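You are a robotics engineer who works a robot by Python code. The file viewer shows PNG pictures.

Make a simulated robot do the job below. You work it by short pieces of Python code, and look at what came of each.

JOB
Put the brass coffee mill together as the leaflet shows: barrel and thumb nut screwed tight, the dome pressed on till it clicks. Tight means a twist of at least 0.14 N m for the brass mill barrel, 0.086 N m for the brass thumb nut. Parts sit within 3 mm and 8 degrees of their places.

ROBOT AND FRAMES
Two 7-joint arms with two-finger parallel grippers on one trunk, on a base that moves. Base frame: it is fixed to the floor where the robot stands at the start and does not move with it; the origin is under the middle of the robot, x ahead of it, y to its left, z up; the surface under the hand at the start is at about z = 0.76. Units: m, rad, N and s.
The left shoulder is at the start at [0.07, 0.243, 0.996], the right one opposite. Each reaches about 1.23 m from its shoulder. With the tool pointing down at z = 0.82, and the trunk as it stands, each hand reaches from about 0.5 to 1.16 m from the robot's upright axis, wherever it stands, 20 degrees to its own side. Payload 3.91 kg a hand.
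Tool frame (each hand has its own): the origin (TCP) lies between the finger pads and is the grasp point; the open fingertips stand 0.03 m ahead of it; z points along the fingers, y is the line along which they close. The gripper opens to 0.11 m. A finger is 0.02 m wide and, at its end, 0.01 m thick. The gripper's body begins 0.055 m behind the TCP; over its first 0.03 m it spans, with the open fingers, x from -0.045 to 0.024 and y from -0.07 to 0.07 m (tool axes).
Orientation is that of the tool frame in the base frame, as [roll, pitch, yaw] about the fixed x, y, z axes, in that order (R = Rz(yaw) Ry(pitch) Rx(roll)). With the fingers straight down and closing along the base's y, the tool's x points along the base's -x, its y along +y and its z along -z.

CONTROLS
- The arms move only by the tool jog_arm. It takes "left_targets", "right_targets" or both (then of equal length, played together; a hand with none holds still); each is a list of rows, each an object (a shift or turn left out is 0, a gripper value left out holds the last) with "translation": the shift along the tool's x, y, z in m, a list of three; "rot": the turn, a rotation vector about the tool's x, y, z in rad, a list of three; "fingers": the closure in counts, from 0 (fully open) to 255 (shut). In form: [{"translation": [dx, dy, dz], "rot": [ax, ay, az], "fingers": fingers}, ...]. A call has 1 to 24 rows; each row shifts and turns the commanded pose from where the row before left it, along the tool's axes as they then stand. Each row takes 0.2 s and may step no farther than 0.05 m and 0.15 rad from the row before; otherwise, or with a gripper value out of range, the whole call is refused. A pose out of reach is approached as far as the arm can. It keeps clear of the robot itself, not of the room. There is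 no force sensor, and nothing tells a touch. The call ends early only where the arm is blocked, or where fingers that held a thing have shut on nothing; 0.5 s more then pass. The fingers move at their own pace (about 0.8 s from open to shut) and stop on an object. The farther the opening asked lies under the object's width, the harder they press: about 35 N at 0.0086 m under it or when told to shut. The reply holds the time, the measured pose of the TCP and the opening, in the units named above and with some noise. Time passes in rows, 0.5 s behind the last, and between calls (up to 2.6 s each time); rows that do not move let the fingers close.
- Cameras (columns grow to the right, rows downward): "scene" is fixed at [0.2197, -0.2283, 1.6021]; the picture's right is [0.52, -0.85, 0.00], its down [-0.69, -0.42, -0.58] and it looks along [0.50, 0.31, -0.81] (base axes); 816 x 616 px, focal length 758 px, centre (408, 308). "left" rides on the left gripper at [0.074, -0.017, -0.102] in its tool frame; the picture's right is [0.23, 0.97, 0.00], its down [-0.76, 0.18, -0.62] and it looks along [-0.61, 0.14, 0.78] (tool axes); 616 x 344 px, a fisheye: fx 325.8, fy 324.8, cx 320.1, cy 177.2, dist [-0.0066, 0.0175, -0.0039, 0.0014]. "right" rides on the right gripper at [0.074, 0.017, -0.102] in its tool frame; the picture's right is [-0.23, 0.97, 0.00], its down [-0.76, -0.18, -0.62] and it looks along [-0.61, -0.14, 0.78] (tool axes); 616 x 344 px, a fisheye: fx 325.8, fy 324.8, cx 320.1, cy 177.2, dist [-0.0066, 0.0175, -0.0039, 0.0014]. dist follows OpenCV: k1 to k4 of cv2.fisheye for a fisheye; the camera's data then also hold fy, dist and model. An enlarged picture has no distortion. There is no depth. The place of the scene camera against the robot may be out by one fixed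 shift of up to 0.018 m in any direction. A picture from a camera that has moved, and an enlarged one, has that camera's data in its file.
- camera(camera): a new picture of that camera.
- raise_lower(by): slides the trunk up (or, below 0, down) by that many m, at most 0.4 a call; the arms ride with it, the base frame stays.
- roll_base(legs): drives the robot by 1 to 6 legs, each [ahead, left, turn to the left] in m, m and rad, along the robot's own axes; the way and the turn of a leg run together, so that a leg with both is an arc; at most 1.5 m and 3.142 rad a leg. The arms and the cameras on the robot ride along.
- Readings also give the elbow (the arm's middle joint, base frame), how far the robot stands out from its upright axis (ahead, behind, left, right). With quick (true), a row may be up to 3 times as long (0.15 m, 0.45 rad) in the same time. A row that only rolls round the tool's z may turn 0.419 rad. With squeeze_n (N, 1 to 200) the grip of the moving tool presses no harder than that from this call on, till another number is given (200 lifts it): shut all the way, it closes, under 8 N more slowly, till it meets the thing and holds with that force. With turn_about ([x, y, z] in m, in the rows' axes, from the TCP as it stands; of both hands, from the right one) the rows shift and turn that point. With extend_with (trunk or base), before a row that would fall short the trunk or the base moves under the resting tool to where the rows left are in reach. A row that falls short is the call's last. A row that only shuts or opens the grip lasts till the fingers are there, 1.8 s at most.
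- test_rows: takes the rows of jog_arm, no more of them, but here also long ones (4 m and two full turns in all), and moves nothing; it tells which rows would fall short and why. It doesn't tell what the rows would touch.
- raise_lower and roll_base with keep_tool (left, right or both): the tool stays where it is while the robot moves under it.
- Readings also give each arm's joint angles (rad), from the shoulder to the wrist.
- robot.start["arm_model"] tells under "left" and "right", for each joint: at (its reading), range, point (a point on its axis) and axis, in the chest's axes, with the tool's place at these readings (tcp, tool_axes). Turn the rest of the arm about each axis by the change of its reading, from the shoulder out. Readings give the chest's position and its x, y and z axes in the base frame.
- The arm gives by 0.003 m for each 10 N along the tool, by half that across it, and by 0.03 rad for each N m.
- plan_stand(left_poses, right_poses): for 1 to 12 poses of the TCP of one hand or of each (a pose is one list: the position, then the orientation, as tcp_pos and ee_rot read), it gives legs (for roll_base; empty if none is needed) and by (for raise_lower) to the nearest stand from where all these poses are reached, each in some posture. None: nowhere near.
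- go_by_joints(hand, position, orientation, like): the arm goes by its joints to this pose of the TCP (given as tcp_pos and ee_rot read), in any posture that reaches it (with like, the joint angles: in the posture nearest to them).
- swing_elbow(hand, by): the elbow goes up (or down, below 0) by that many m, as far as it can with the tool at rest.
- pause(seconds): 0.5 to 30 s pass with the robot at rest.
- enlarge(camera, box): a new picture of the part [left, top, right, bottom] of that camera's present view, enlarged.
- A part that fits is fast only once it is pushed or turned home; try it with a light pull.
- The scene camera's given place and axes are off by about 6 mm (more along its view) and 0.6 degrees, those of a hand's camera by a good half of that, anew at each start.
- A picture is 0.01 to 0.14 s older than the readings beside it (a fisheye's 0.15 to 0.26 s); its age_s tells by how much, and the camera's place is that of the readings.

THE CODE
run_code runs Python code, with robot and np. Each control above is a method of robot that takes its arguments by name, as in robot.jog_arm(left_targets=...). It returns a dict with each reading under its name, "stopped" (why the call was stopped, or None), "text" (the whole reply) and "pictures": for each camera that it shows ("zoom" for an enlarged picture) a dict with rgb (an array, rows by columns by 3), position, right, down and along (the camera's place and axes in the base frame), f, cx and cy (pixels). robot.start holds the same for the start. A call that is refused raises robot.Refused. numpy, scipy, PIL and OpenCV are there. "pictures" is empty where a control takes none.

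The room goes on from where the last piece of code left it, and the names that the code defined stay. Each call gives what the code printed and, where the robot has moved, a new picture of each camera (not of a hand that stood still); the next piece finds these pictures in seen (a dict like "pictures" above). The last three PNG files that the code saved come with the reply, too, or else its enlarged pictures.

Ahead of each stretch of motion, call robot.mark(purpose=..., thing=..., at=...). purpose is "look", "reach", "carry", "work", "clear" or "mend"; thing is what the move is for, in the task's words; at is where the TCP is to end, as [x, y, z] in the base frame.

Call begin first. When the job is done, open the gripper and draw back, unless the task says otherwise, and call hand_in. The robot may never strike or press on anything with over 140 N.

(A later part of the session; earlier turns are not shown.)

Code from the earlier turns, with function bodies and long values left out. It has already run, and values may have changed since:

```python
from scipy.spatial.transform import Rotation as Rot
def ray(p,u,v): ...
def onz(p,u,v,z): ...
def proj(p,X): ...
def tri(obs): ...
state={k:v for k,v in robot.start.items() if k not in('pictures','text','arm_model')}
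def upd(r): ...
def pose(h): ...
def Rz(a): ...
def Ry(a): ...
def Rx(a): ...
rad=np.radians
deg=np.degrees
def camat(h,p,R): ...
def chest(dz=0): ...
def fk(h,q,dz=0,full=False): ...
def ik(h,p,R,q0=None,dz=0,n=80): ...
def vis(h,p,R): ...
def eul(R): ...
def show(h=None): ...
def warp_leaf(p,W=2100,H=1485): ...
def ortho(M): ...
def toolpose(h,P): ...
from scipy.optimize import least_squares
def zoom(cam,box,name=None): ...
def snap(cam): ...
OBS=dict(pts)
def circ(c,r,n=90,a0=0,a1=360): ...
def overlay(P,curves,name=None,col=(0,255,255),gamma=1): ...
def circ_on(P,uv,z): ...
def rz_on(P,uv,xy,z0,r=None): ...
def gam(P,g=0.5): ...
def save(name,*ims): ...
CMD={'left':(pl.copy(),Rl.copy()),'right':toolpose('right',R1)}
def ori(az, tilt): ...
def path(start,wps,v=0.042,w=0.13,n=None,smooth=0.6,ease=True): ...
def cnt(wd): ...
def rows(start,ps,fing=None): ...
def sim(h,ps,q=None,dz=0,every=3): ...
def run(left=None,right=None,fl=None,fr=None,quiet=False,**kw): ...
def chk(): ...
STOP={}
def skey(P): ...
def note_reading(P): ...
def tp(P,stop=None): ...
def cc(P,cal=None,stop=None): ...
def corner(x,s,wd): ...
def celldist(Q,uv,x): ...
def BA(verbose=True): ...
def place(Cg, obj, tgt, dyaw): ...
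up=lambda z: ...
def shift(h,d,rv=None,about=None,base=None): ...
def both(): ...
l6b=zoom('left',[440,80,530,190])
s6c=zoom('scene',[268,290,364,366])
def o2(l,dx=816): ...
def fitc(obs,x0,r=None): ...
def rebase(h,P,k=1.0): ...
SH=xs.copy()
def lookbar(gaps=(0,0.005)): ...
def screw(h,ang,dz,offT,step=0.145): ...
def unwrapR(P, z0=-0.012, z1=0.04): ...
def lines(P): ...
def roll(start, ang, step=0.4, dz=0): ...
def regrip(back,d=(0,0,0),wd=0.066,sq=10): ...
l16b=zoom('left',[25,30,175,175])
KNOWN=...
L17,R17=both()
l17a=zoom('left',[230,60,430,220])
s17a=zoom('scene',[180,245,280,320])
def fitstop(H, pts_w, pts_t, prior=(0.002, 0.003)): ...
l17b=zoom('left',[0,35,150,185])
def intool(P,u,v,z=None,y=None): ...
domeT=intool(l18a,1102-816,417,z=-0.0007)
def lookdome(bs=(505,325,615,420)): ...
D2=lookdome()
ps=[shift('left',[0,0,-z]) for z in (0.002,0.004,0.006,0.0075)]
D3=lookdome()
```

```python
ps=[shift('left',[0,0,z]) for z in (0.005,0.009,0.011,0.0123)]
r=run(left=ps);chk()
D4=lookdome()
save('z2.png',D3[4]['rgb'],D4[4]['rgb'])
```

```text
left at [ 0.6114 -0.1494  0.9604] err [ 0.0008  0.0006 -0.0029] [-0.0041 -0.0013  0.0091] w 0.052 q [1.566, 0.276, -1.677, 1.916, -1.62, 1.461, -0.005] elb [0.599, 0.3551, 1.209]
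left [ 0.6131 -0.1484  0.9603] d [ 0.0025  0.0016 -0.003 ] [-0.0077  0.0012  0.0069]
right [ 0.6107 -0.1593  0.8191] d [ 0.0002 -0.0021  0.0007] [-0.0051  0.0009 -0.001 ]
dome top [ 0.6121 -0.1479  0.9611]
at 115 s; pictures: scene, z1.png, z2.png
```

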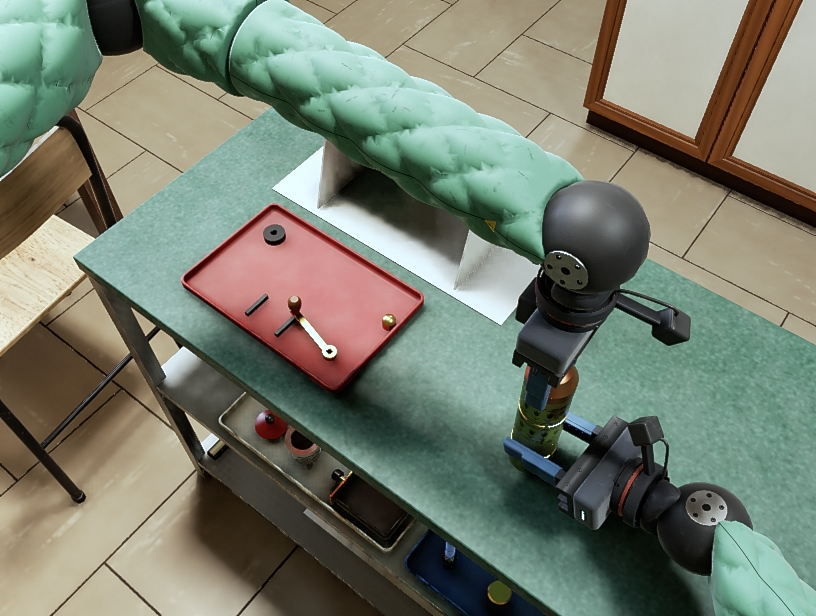

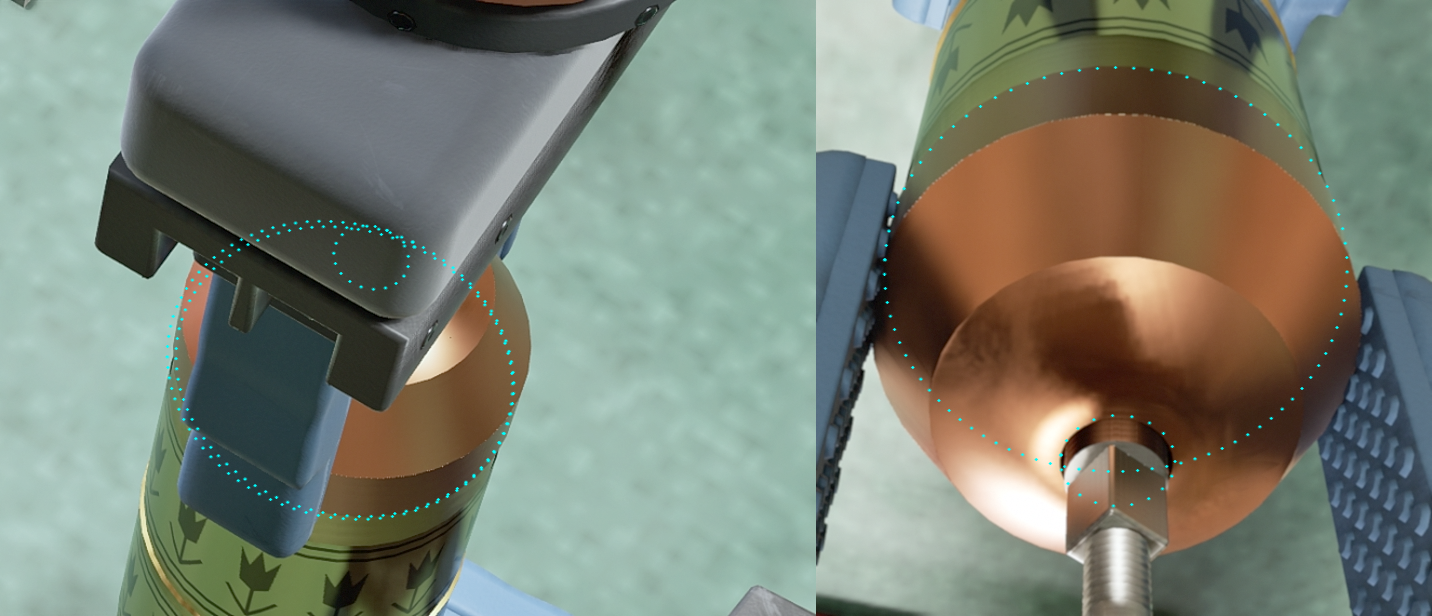

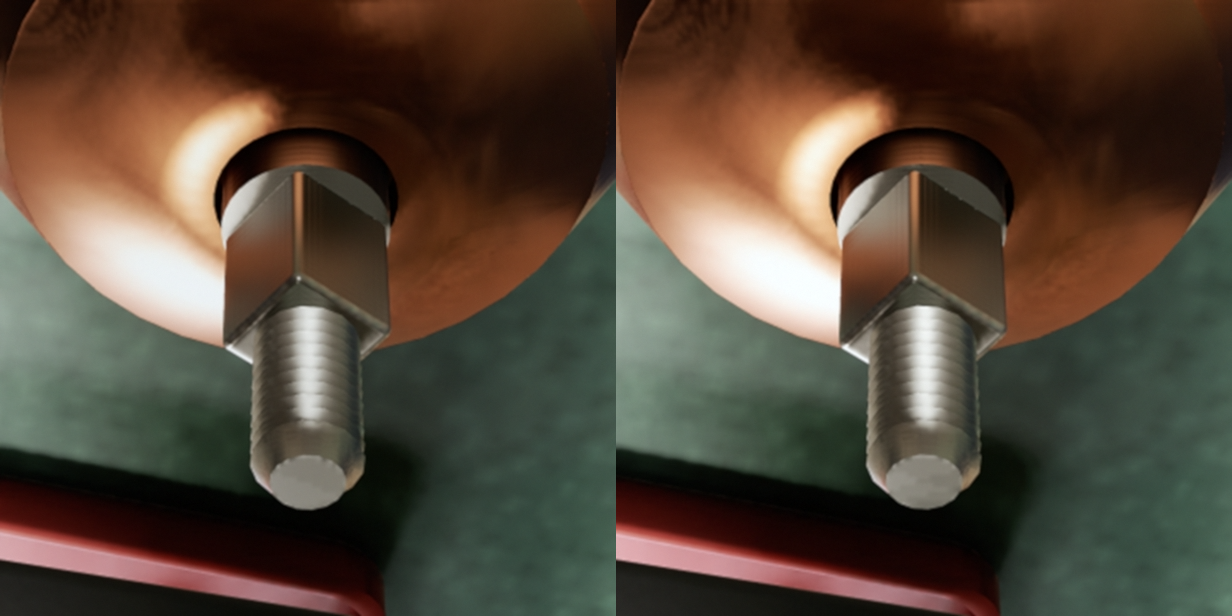

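```python
OBS['dome'].append((l17a,1110-816,392));KNOWN.append((s17a,250,258,L17,corner(1,1,0.0664),0.0004))
OBS['knob']+=[(l16b,1263-816,420),(l17b,1236-816,468)]
OBS['hub']+=[(l16b,991-816,212),(l17b,942-816,242)]
OBS['a_hubN']=[(l16b,1057-816,210),(l17b,1017-816,238),(l6b,1232-816,175),(s6c,461,484)]
OBS['a_hubF']=[(l16b,1057-816,243),(l17b,1026-816,277),(l6b,1196-816,137)]
OBS['a_endN']=[(l16b,1372-816,360),(l17b,1369-816,393),(l6b,968-816,452),(s6c,197,165)]
OBS['a_endF']=[(l16b,1370-816,391),(l17b,1369-816,424),(l6b,928-816,403)]
PT=BA(False)
for k in('hub','knob','a_hubN','a_hubF','a_endN','a_endF','h1','h2','h3','h4','bar2'): print(k,PT[k],np.round(np.array(tri([(cc(P),u,v) for P,u,v in OBS[k]])[1])*1000,1))
d=(PT['a_endN']+PT['a_endF']-PT['a_hubN']-PT['a_hubF'])/2;print(np.linalg.norm(d),deg(np.arctan2(d[1],d[0])),deg(np.arcsin(d[2]/np.linalg.norm(d))))
d/=np.linalg.norm(d);sd=np.cross([0,0,1],d);sd/=np.linalg.norm(sd);nn=np.cross(d,sd)
for k in('knob','a_hubN','a_hubF','a_endN','a_endF','h1','h2','h3','h4'): print(k,np.array([d,sd,nn])@(PT[k]-PT['hub']))
lz=D4[4];sq=[onz(cc(lz),u,v,0.9735) for u,v in[(224,345),(297,274),(391,333)]];print(sq,[deg(np.arctan2(*(b-a)[1::-1])) for a,b in zip(sq,sq[1:])],[np.linalg.norm(b-a) for a,b in zip(sq,sq[1:])])
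```

```text
{'scene': array([-0.0015,  0.0155, -0.0009,  0.0027, -0.0061,  0.0041]), 'left': array([-0.0018, -0.0021, -0.0055, -0.0022, -0.0003, -0.0039]), 'right': array([-0.0018,  0.0034,  0.0005,  0.0003,  0.0027, -0.0058])}
hub [0.6007 0.1321 0.7734] [0.2 0.2 0.2 0.5 0.  0.2]
knob [0.6268 0.2024 0.8067] [0.  0.2 0.2 0.2 0.1]
a_hubN [0.5998 0.1432 0.7693] [0.3 0.3 0.4 0.2]
a_hubF [0.6078 0.1401 0.7694] [0.4 0.4 0.1]
a_endN [0.6249 0.2131 0.7756] [0.4 0.4 0.3 0.4]
a_endF [0.6337 0.2104 0.7759] [0.1 0.3 0.3]
h1 [0.5985 0.1371 0.7741] [0. 0.]
h2 [0.6055 0.1345 0.7737] [0. 0.]
h3 [0.6029 0.1275 0.7728] [0. 0.]
h4 [0.5958 0.1301 0.7731] [0. 0.]
bar2 [0.5877 0.2097 0.7701] [0.2 0.2]
0.07486171020556427 69.98505993888867 4.939757640916577
knob [ 0.0776 -0.0005  0.0267]
a_hubN [ 0.0097  0.0047 -0.005 ]
a_hubF [ 0.0096 -0.0039 -0.0049]
a_endN [ 0.0843  0.005  -0.0051]
a_endF [ 0.0847 -0.0042 -0.0048]
h1 [0.004  0.0038 0.0003]
h2 [ 0.0038 -0.0037 -0.0001]
h3 [-0.0036 -0.0037 -0.0003]
h4 [-0.0036  0.0039 -0.    ]
[array([ 0.6166, -0.1463,  0.9735]), array([ 0.6134, -0.152 ,  0.9735]), array([ 0.6075, -0.1486,  0.9735])] [np.float64(-119.2862019380511), np.float64(149.70418417810848)] [np.float64(0.0066066325602025305), np.float64(0.006795773438858091)]
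at 115 s; pictures: none, as the robot has not moved
```

```python
HUB=PT['hub'].copy();Rk=np.array([-d,np.cross(-nn,-d),-nn]).T;print(Rk,np.linalg.det(Rk))
gk=HUB+0.025*d+nn*0.020
p,R=CMD['left']
robot.mark(purpose='clear',thing='dome',at=(p+[0,0.03,0.05]).tolist())
r=run(left=[(p,R)],fl={0:cnt(0.07)},squeeze_n=200);chk()
robot.mark(purpose='reach',thing='crank',at=gk.tolist())
ps=path(CMD['left'],[(p+[0,0.01,0.045],R),(p+[0,0.09,0.045],R),(gk+nn*0.09,Rk),(gk+nn*0.025,Rk)])
print(np.array([p for p,R in ps]))
r=run(left=ps,fl={6:cnt(0.028)});chk()
L20,R20=both();p,R=tp(L20)
l20a=zoom('left',[250,40,400,220]);s20a=zoom('scene',[270,290,370,365]);s20b=zoom('scene',[510,335,600,405])
cv=[np.array([PT[k] for k in('knob','h1','h2','h3','h4','a_hubN','a_hubF')]),np.array([p+R@corner(a,b,0.028) for a in(1,-1) for b in(1,-1)])]
save('z1.png',overlay(s20a,cv,gamma=0.7),overlay(l20a,cv,gamma=0.7));save('z2.png',s20b['rgb'])
```

```text
[[-0.341  -0.9396  0.0295]
 [-0.9361  0.3423  0.0809]
 [-0.0861 -0.     -0.9963]] 1.0
left at [ 0.6115 -0.1498  0.963 ] err [ 0.0009  0.0002 -0.0003] [-0.0006 -0.0066  0.0061] w 0.0701 q [1.571, 0.272, -1.679, 1.916, -1.621, 1.466, -0.002] elb [0.599, 0.3511, 1.2134]
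left [ 0.6121 -0.1497  0.9634] d [0.0015 0.0003 0.0001] [-0.0029 -0.0034  0.0063]
right [ 0.6103 -0.1598  0.8181] d [-0.0002 -0.0026 -0.0003] [-0.0035 -0.002   0.0025]
[[ 0.6106 -0.1464  0.9748]
 [ 0.6106 -0.1351  0.9957]
 [ 0.6106 -0.1056  1.0071]
 [ 0.6105 -0.0684  1.0048]
 [ 0.61   -0.0332  0.9916]
 [ 0.6093  0.0004  0.9723]
 [ 0.6085  0.0338  0.9524]
 [ 0.6078  0.0672  0.9325]
 [ 0.607   0.1005  0.9125]
 [ 0.6065  0.1306  0.8906]
 [ 0.6068  0.1468  0.86  ]
 [ 0.6075  0.1507  0.8331]
 [ 0.6079  0.1519  0.8204]]
left at [0.6092 0.1527 0.8211] err [0.0013 0.0008 0.0007] [-0.0014 -0.0033  0.0048] w 0.0281 q [1.473, 0.791, -1.876, 2.131, -1.892, 1.365, -0.515] elb [0.4732, 0.6029, 1.1605]
left [0.6093 0.1523 0.8217] d [0.0014 0.0004 0.0013] [-0.0007 -0.0032  0.0021]
right [ 0.6102 -0.1598  0.8181] d [-0.0004 -0.0026 -0.0003] [-0.0049 -0.002   0.003 ]
at 119 s; pictures: scene, left, z1.png, z2.png
```

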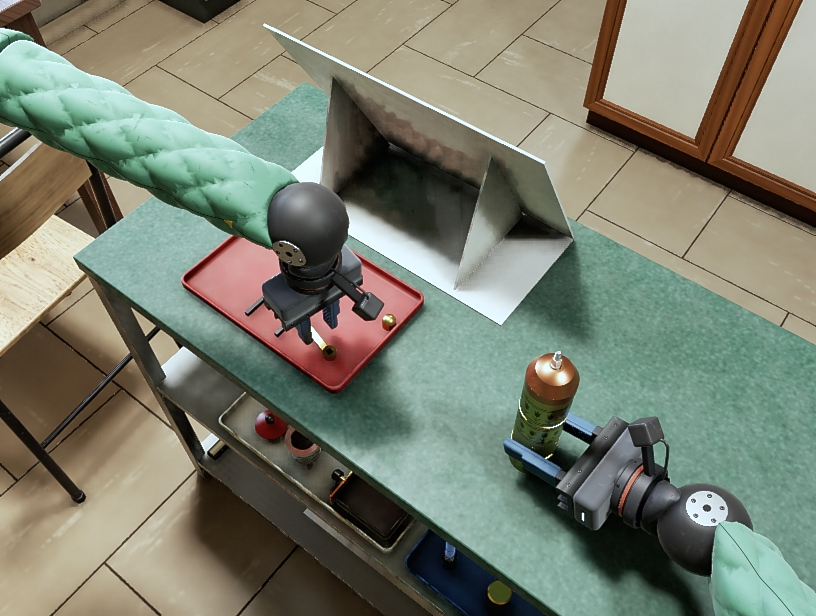

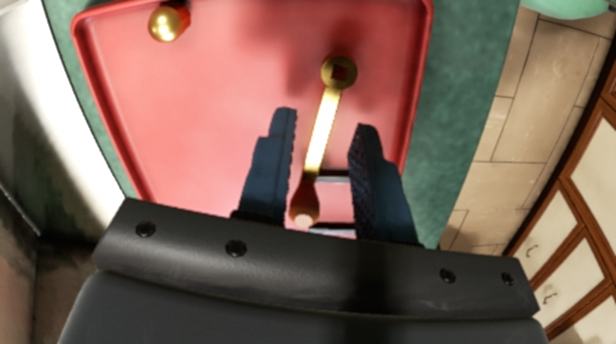

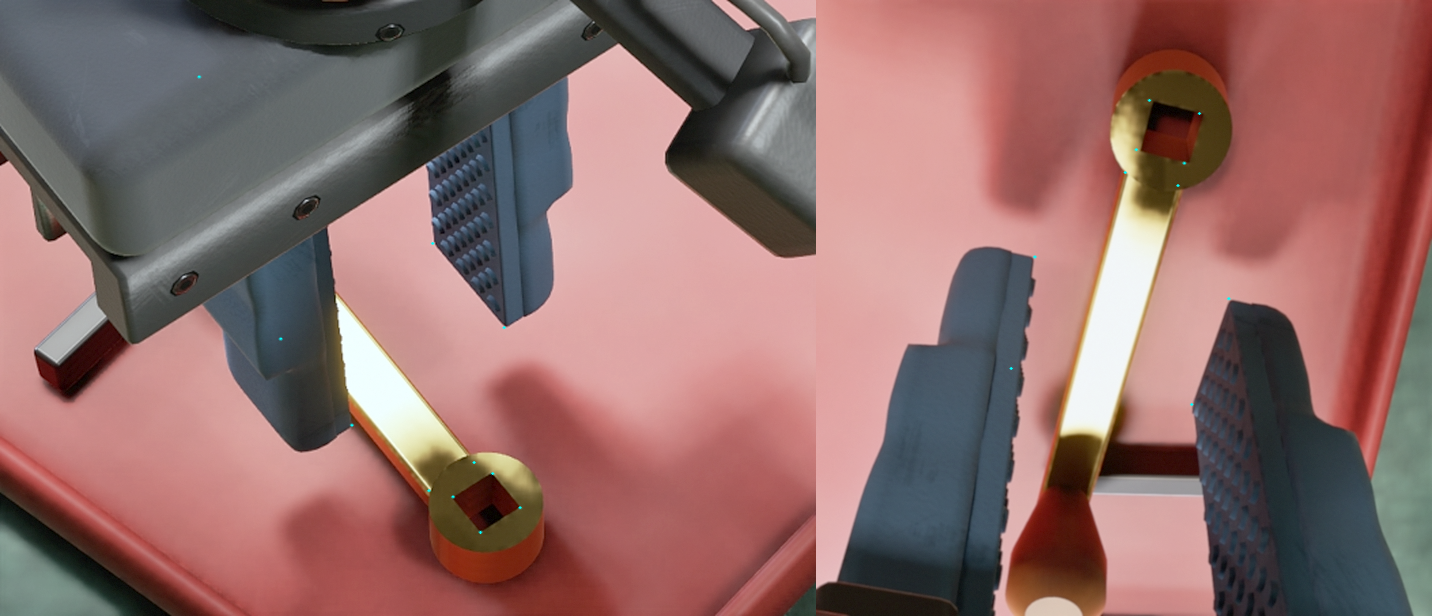

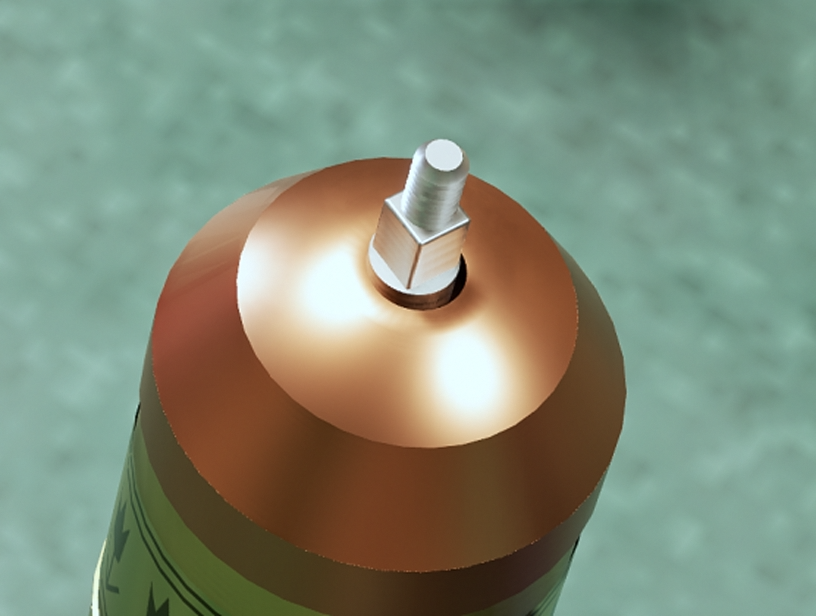

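```python
l20n=zoom('left',[125,0,215,60])
p,R=fitstop(L20,[(l20a,1152-816,100,PT['h3']),(l20a,1202-816,113,PT['h4']),(l20a,1188-816,164,PT['h1']),(l20a,1140-816,151,PT['h2'])],[(s20a,507,326,corner(1,-1,0.028)),(s20a,434,243,corner(-1,-1,0.028))])
rebase('left',L20,1.0)
ps=path(CMD['left'],[(gk,Rk)],n=4);ps+=[ps[-1]]*2
r=run(left=ps,fl={5:255},squeeze_n=25);chk()
L21,R21=both();p,R=tp(L21)
l21a=zoom('left',[285,45,395,155]);s21a=zoom('scene',[280,305,364,368])
cv=[np.array([PT[k] for k in('knob','h1','h2','h3','h4')]),np.array([p+R@corner(a,b,state['left_width']) for a in(1,-1) for b in(1,-1)])]
save('z1.png',overlay(s21a,cv,gamma=0.7),overlay(l21a,cv,gamma=0.7));save('z2.png',l20n['rgb'])
```

```text
true [0.6098 0.1525 0.821 ] vs read [ 0.0005 -0.     -0.0004] vs cmd [0.0019 0.0006 0.0006] [-0.0011 -0.0031  0.0033] res mm [ 0.1  0.1  0.1  0.2 -0.1 -0.1 -0.1 -0.1 -0.2  0.1  0.1 -0.1]
left at [0.605  0.1531 0.7967] err [-0.0036 -0.0008  0.0012] [0.0048 0.0021 0.0034] w 0.0091 q [1.443, 0.78, -1.899, 2.108, -1.925, 1.34, -0.511] elb [0.4717, 0.5988, 1.1549]
left [0.6084 0.153  0.796 ] d [-0.0003 -0.0009  0.0005] [0.0012 0.0022 0.0024]
right [ 0.6103 -0.1597  0.8181] d [-0.0003 -0.0025 -0.0003] [-0.0047 -0.0021  0.003 ]
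at 122 s; pictures: scene, left, z1.png, z2.png
```

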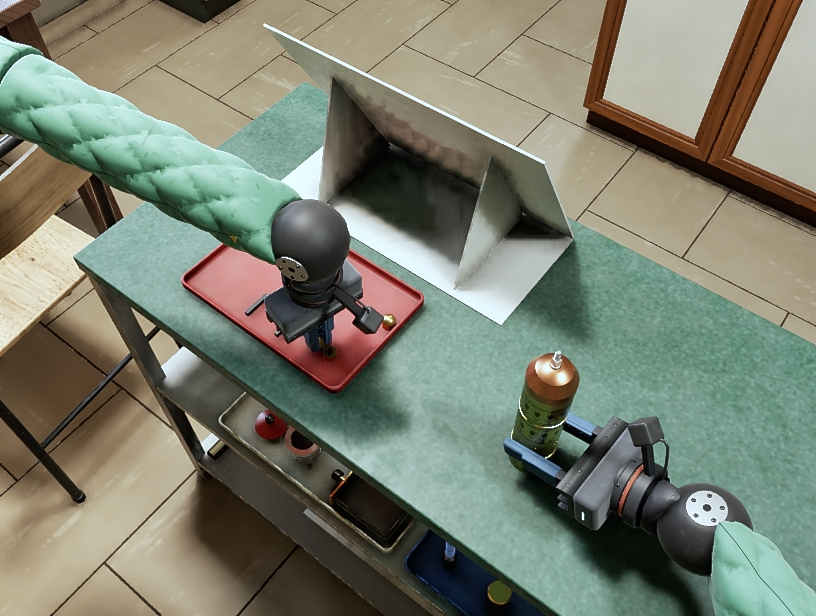

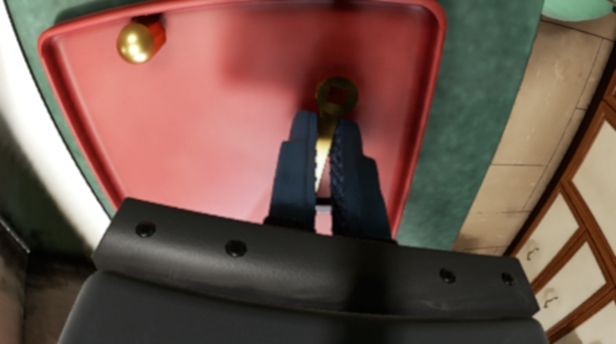

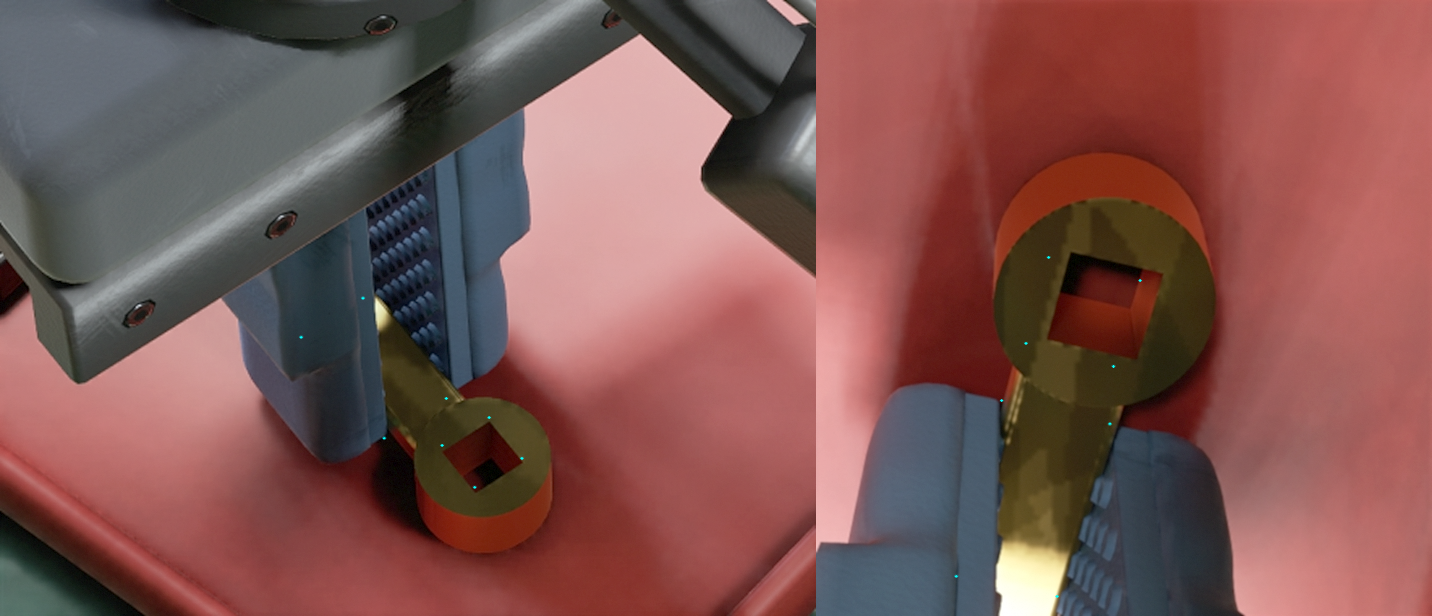

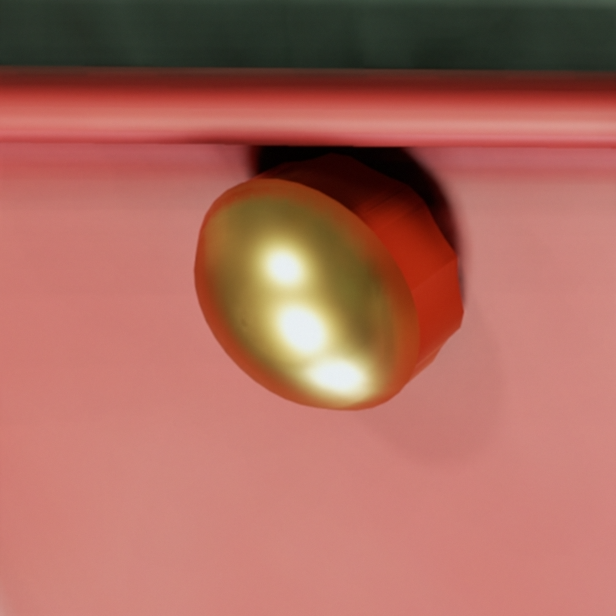

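```python
hT=[intool(l21a,u-816,v,z=0.0205) for u,v in[(1070,253),(1163,273),(1138,359),(1048,340)]];hubT=np.mean(hT,0);print(np.array(hT),hubT)
Q=cc(s20b);TIP=onz(Q,444,155,0.9850);print('tip',TIP,rz_on(s20b,[(385,202),(421,242),(469,220)],TIP,0.974))
sq=[onz(Q,u,v,0.9738) for u,v in[(385,202),(421,242),(469,220)]];print(sq,[deg(np.arctan2(*(b-a)[1::-1])) for a,b in zip(sq,sq[1:])],deg(np.arctan2(*(sq[2]-sq[0])[1::-1])))
print('dome',circ_on(s20b,[(237,280),(578,320),(425,447),(300,404),(530,402),(300,180)],0.9535))
azk=deg(np.arctan2(*(sq[2]-sq[0])[1::-1]))-45;print(azk)
Rk2=ori(azk,0);CG=CMD['left']
at=lambda z:(np.r_[TIP[:2],z]-Rk2@hubT,Rk2)
robot.mark(purpose='carry',thing='crank',at=at(0.974)[0].tolist())
ps=path(CG,[(CG[0]+up(0.07),Rk),(at(1.015)[0]+[0,0.09,0],Rk2),at(1.022),at(1.004)])
print(np.array([p+R@hubT for p,R in ps]))
assert -135<azk<-105
r=run(left=ps);chk()
def lookcrank():
    L,R_=both();p,R=tp(L)
    l=zoom('left',[295,45,385,135]);s=zoom('scene',[520,320,600,380]);print('hub top',p+R@hubT)
    cv=[np.array([p+R@h for h in hT]),circ(TIP,0.002,12),np.array(sq)]
    save('z1.png',overlay(s,cv,gamma=0.8),overlay(l,cv,gamma=0.8))
    return L,R_,s,l
K1=lookcrank()
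```

```text
[[ 0.0283 -0.0037  0.0205]
 [ 0.0284  0.0039  0.0205]
 [ 0.0208  0.004   0.0205]
 [ 0.0207 -0.0036  0.0205]] [0.0246 0.0001 0.0205]
tip [ 0.6112 -0.1494  0.985 ] (array([0.9743, 0.0046]), np.float64(0.00015944361006711791))
[array([ 0.6097, -0.145 ,  0.9738]), array([ 0.6071, -0.1505,  0.9738]), array([ 0.6124, -0.1538,  0.9738])] [np.float64(-115.5105889783919), np.float64(-31.788704428908293)] -73.3282560426101
dome (array([ 0.6124, -0.1494,  0.9535]), np.float64(0.018764552481121945), np.float64(0.0006257554011600448))
-118.3282560426101
[[ 0.6007  0.1326  0.7858]
 [ 0.6008  0.1314  0.8136]
 [ 0.6014  0.1206  0.848 ]
 [ 0.6028  0.0953  0.876 ]
 [ 0.6044  0.0662  0.9024]
 [ 0.606   0.0368  0.9286]
 [ 0.6076  0.0075  0.9549]
 [ 0.6091 -0.0218  0.9811]
 [ 0.6105 -0.0524  1.0042]
 [ 0.6111 -0.0877  1.0161]
 [ 0.6112 -0.124   1.0176]
 [ 0.6112 -0.1431  1.01  ]
 [ 0.6112 -0.1494  1.004 ]]
left at [ 0.6221 -0.1298  1.0229] err [-0.0009 -0.0019 -0.0016] [-0.0005  0.0032 -0.0018] w 0.0091 q [1.649, 0.312, -1.644, 1.927, -1.524, 1.496, -0.457] elb [0.5958, 0.3774, 1.2542]
left [ 0.6231 -0.1286  1.0225] d [ 0.0001 -0.0007 -0.002 ] [-0.0014  0.0044 -0.0024]
right [ 0.6104 -0.1596  0.8181] d [-0.0002 -0.0024 -0.0003] [-0.0029 -0.0021  0.0033]
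hub top [ 0.6107 -0.1507  1.0023]
at 125 s; pictures: scene, left, z1.png
```

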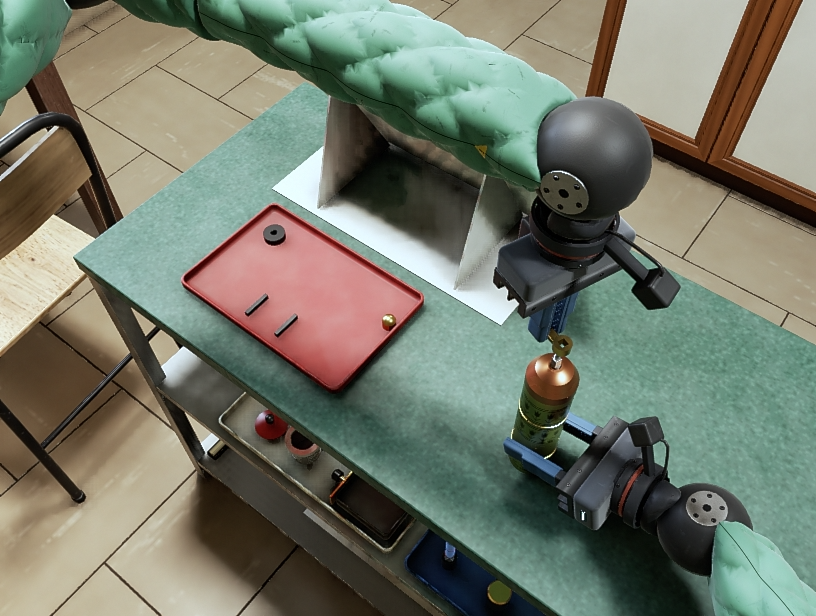

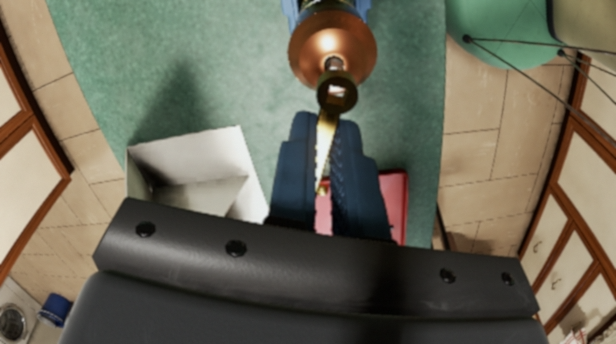

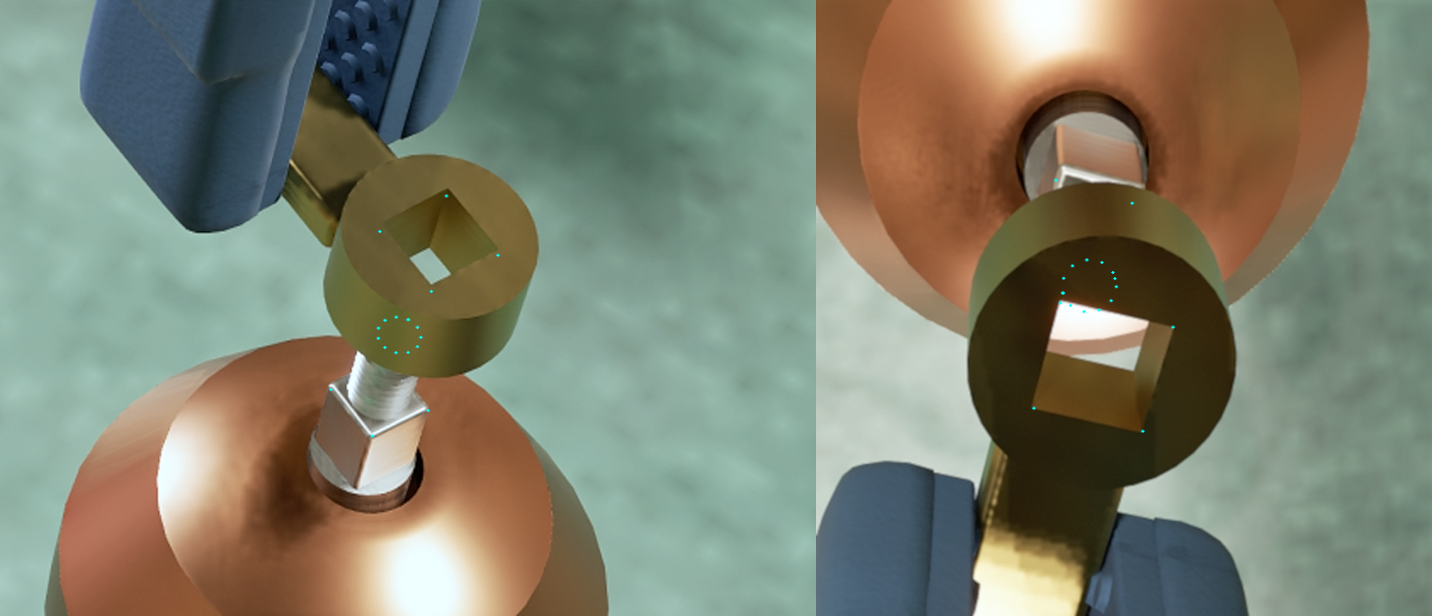

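```python
def relfit(H,shaft_obs,tool_obs,x0):
    # shaft_obs: (picture,u,v,point in the shaft frame: origin at the tip, x = face toward the hand camera)
    k=skey(H);STOP.pop(k,None);p0,R0=tp(H)
    def f(x):
        st=dict(STOP);st[k]=x[:6];p,R=tp(H,st);out=[]
        for P,u,v,X in [(P,u,v,x[6:9]+Rz(x[9])@np.array(X)) for P,u,v,X in shaft_obs]+[(P,u,v,p+R@X) for P,u,v,X in tool_obs]:
            Q=cc(P,None,st);out+=list((proj(Q,X)[0]-[u,v])*np.linalg.norm(X-Q['position'])/P['f']/0.0002)
        return np.r_[out,(p-p0)/0.002,Rot.from_matrix(R@R0.T).as_rotvec()/0.002,(x[8]-x0[2])/0.002,(x[9]-x0[3])/0.05]
    s=least_squares(f,np.r_[np.zeros(6),x0],x_scale=0.001);STOP[k]=s.x[:6];p,R=tp(H)
    print('res',np.round(s.fun[:-8]*0.2,1));print('tip',s.x[6:9],'yaw',deg(s.x[9]),'hand yaw',deg(np.arctan2(R[1,0],R[0,0])),'z',R[:,2],'vs read',p-p0)
    return s.x[6:],p,R
a=0.0033;zs=-0.0108
L,_,s,l=K1
X,p,R=relfit(L,[(s,330,385,(-a,-a,zs)),(s,371,433,(a,-a,zs)),(s,428,407,(a,a,zs)),(l,1061-816,165,(a,a,zs)),(l,1058-816,124,(0.0034,0.0034,zs-0.0098)),(s,357,487,(0.0034,-0.0034,zs-0.0098)),(l,1135-816,144,(0.0034,-0.0034,zs-0.0098))],
  [(s,500,249,hT[0]),(s,433,285,hT[1]),(s,382,224,hT[2]),(s,448,189,hT[3])],np.r_[TIP,rad(azk)])
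print('hub top',p+R@hubT,'to go',X[:3]-(p+R@hubT))
```

```text
res [ 0.3 -0.1  0.1  0.3  0.3  0.1 -0.1  0.4 -0.2  0.1 -0.   0.5  0.1  0.4 -0.2 -0.3 -0.1 -0.2 -0.2 -0.1 -0.1 -0.2]
tip [ 0.6119 -0.1493  0.984 ] yaw -120.73154263558943 hand yaw -118.44884225738912 z [-0.0027  0.0023 -1.    ] vs read [ 0.0012  0.0003 -0.0004]
hub top [ 0.6119 -0.1503  1.0018] to go [ 0.      0.001  -0.0177]
at 125 s; pictures: none, as the robot has not moved
```

```python
hb=CMD['left'][0]+CMD['left'][1]@hubT
ps=[shift('left',[0.0,0.001,-z],[0,0,rad(-1.7)],hb) for z in (0.002,0.005,0.009,0.013,0.016)]
r=run(left=ps);chk()
K2=lookcrank()
```

```text
left at [ 0.6225 -0.1277  1.0094] err [-0.0011 -0.0004  0.0009] [0.0002 0.0063 0.0029] w 0.0091 q [1.634, 0.312, -1.656, 1.925, -1.543, 1.487, -0.483] elb [0.595, 0.3751, 1.2472]
left [ 0.6246 -0.128   1.0105] d [ 0.001  -0.0007  0.002 ] [0.0002 0.0047 0.0002]
right [ 0.6104 -0.1595  0.8181] d [-0.0002 -0.0024 -0.0003] [-0.0034 -0.0022  0.003 ]
hub top [ 0.6111 -0.1491  0.9895]
at 127 s; pictures: scene, left, z1.png
```

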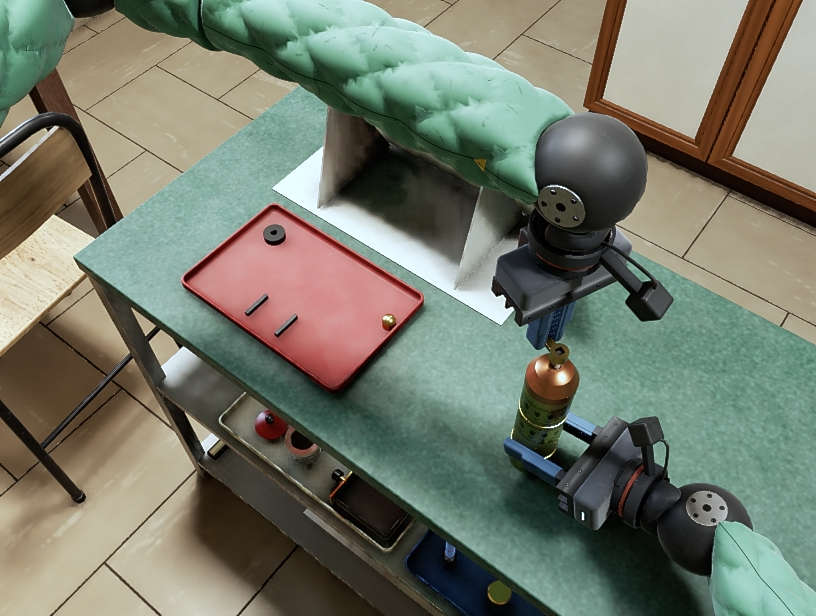

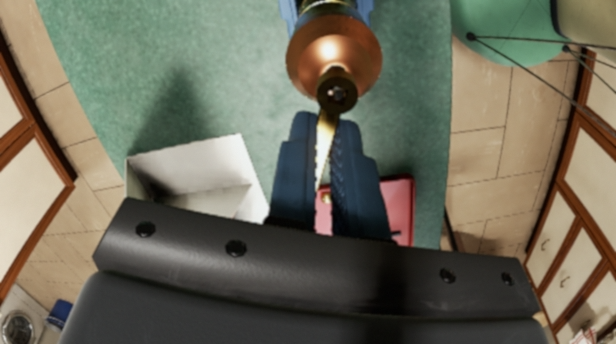

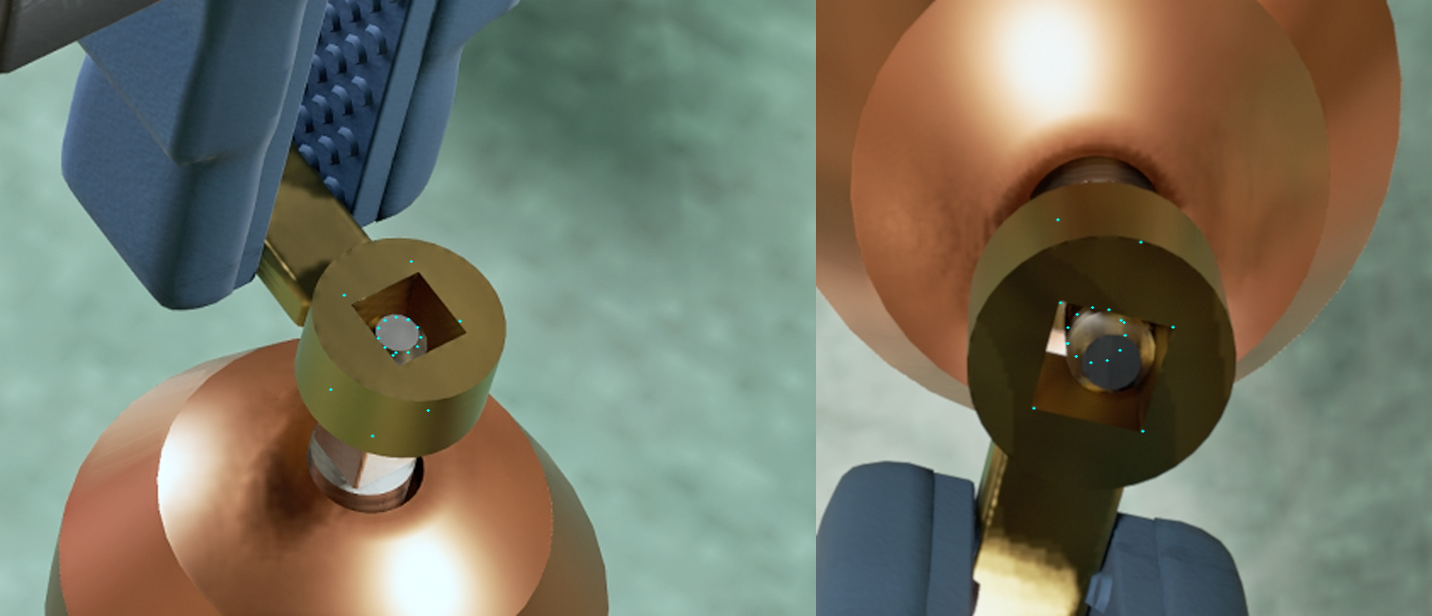

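```python
L,_,s,l=K2
X,p,R=relfit(L,[(s,397,332,(0,0,0)),(l,1111-816,362,(0,0,0)),(s,357,487,(0.0034,-0.0034,zs-0.0098))],
  [(s,467,333,hT[0]),(s,402,367,hT[1]),(s,351,306,hT[2]),(s,418,272,hT[3])],np.r_[X[:3],rad(-120)])
print('hub top',p+R@hubT,'to go',X[:3]-(p+R@hubT),R.T@(X[:3]-(p+R@hubT)))
```

```text
res [ 0.1 -0.1 -0.   0.1 -0.1  0.2  0.  -0.1 -0.1 -0.1  0.1  0.   0.   0.1]
tip [ 0.6111 -0.1493  0.9858] yaw -119.43507035408207 hand yaw -119.93422287901032 z [-0.0055  0.0003 -1.    ] vs read [ 0.0005 -0.0009 -0.002 ]
hub top [ 0.6116 -0.1499  0.9876] to go [-0.0005  0.0006 -0.0018] [-0.0003  0.0007  0.0018]
at 127 s; pictures: none, as the robot has not moved
```

```python
ps=[shift('left',[-0.0005,0.0006,-z]) for z in (0.0005,0.0015,0.003,0.005)]
r=run(left=ps);chk()
K3=lookcrank()
```

```text
left at [ 0.622  -0.1283  1.0026] err [-0.0011 -0.0016 -0.0009] [-0.0008  0.0046  0.0029] w 0.0091 q [1.627, 0.314, -1.662, 1.929, -1.55, 1.482, -0.482] elb [0.5939, 0.3761, 1.2452]
left [ 0.6228 -0.1276  1.0033] d [-0.0003 -0.0009 -0.0002] [-0.003   0.0062  0.0023]
right [ 0.6103 -0.1595  0.8182] d [-0.0003 -0.0023 -0.0002] [-0.0042 -0.0029  0.0028]
hub top [ 0.6099 -0.1492  0.9826]
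at 128 s; pictures: scene, left, z1.png
```

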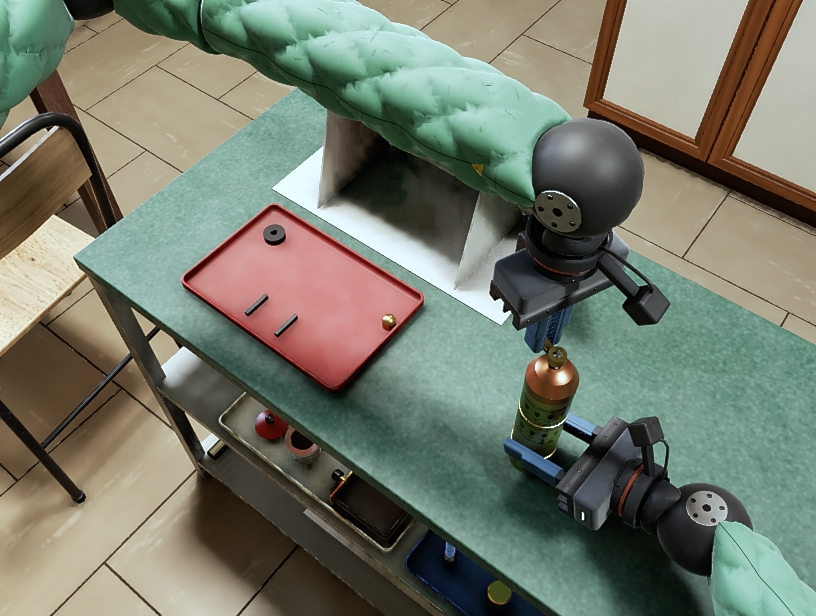

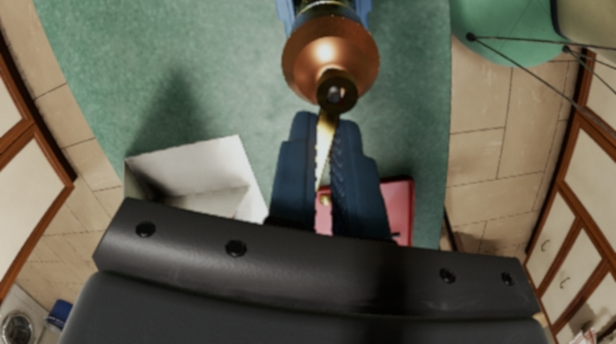

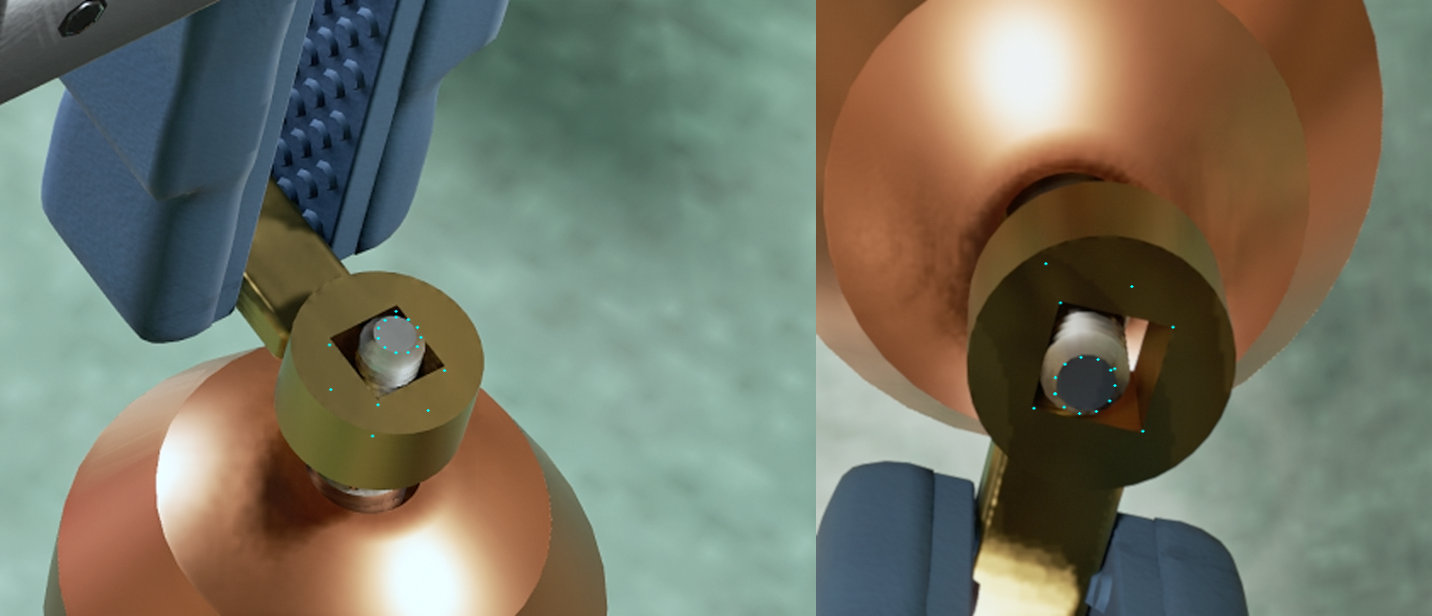

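```python
L,_,s,l=K3
X,p,R=relfit(L,[(s,395,334,(0,0,0)),(l,1085-816,384,(0,0,0))],
  [(s,445,366,hT[0]),(s,380,400,hT[1]),(s,329,339,hT[2]),(s,397,304,hT[3])],np.r_[X[:3],rad(-120)])
print('hub top',p+R@hubT,'to go',X[:3]-(p+R@hubT),R.T@(X[:3]-(p+R@hubT)))
```

```text
res [-0.  -0.   0.  -0.   0.  -0.1 -0.1 -0.1  0.1  0.  -0.   0.2]
tip [ 0.6111 -0.1491  0.985 ] yaw -119.99999999999999 hand yaw -119.87884361715618 z [-0.0053 -0.0019 -1.    ] vs read [-0.0001  0.      0.0009]
hub top [ 0.6099 -0.1492  0.9835] to go [0.0012 0.0001 0.0015] [-0.0007 -0.001  -0.0015]
at 128 s; pictures: none, as the robot has not moved
```

```python
ps=[shift('left',[dx,0.0,-z]) for dx,z in ((0.0005,0.0),(0.0008,0.001),(0.0009,0.0025),(0.0009,0.004))]
r=run(left=ps);chk()
K4=lookcrank()
```

```text
left at [ 0.6226 -0.1279  1.0004] err [-0.0014 -0.0012  0.0009] [-0.0003  0.0055  0.0029] w 0.0091 q [1.623, 0.314, -1.663, 1.929, -1.557, 1.478, -0.48] elb [0.5989, 0.3745, 1.2403]
left [ 0.6236 -0.1285  0.999 ] d [-0.0004 -0.0019 -0.0005] [-0.0019  0.0034  0.0034]
right [ 0.6102 -0.1595  0.8181] d [-0.0004 -0.0023 -0.0003] [-0.0047 -0.0041  0.003 ]
hub top [ 0.6107 -0.1495  0.9793]
at 129 s; pictures: scene, left, z1.png
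```

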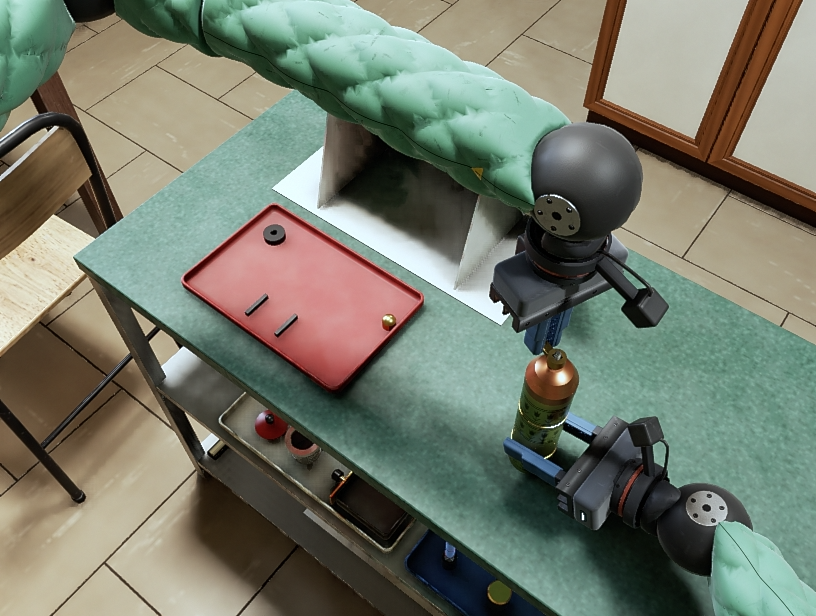

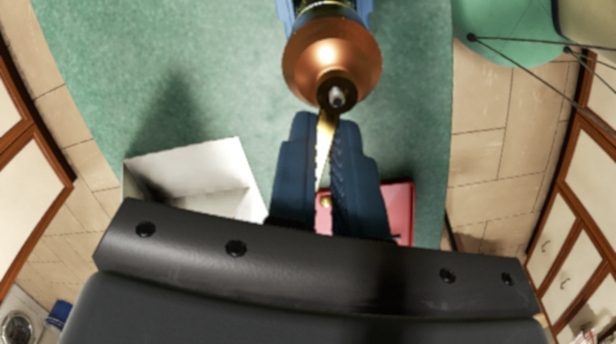

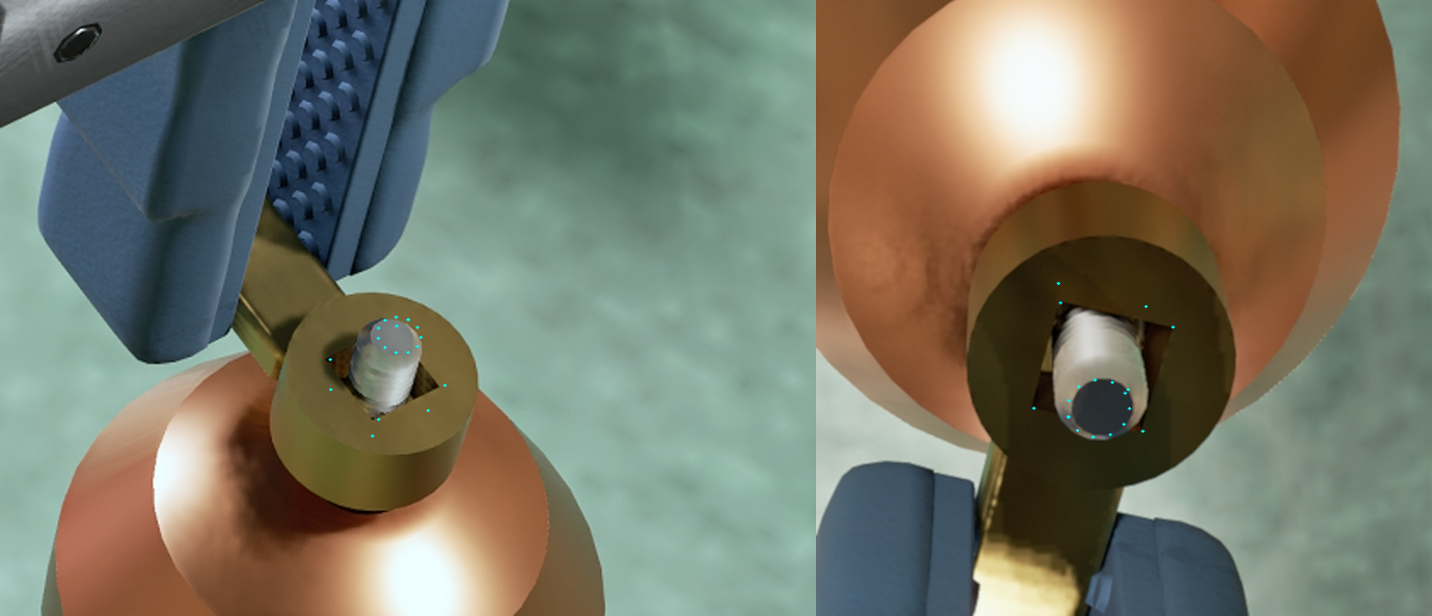

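```python
ps=[shift('left',[0.0003,0.0,-z]) for z in (0.002,0.004,0.0055,0.0063)]
r=run(left=ps);chk()
K5=lookcrank()
```

```text
left at [ 0.6228 -0.128   0.995 ] err [-0.0015 -0.0013  0.0018] [-0.003   0.0047  0.0029] w 0.0091 q [1.618, 0.314, -1.669, 1.927, -1.564, 1.473, -0.482] elb [0.5958, 0.3748, 1.2392]
left [ 0.6238 -0.128   0.9951] d [-0.0005 -0.0014  0.0019] [-0.0024  0.0041  0.0013]
right [ 0.6103 -0.1595  0.8181] d [-0.0003 -0.0023 -0.0003] [-0.0039 -0.0038  0.0029]
hub top [ 0.6108 -0.1493  0.9747]
at 130 s; pictures: scene, left, z1.png
```

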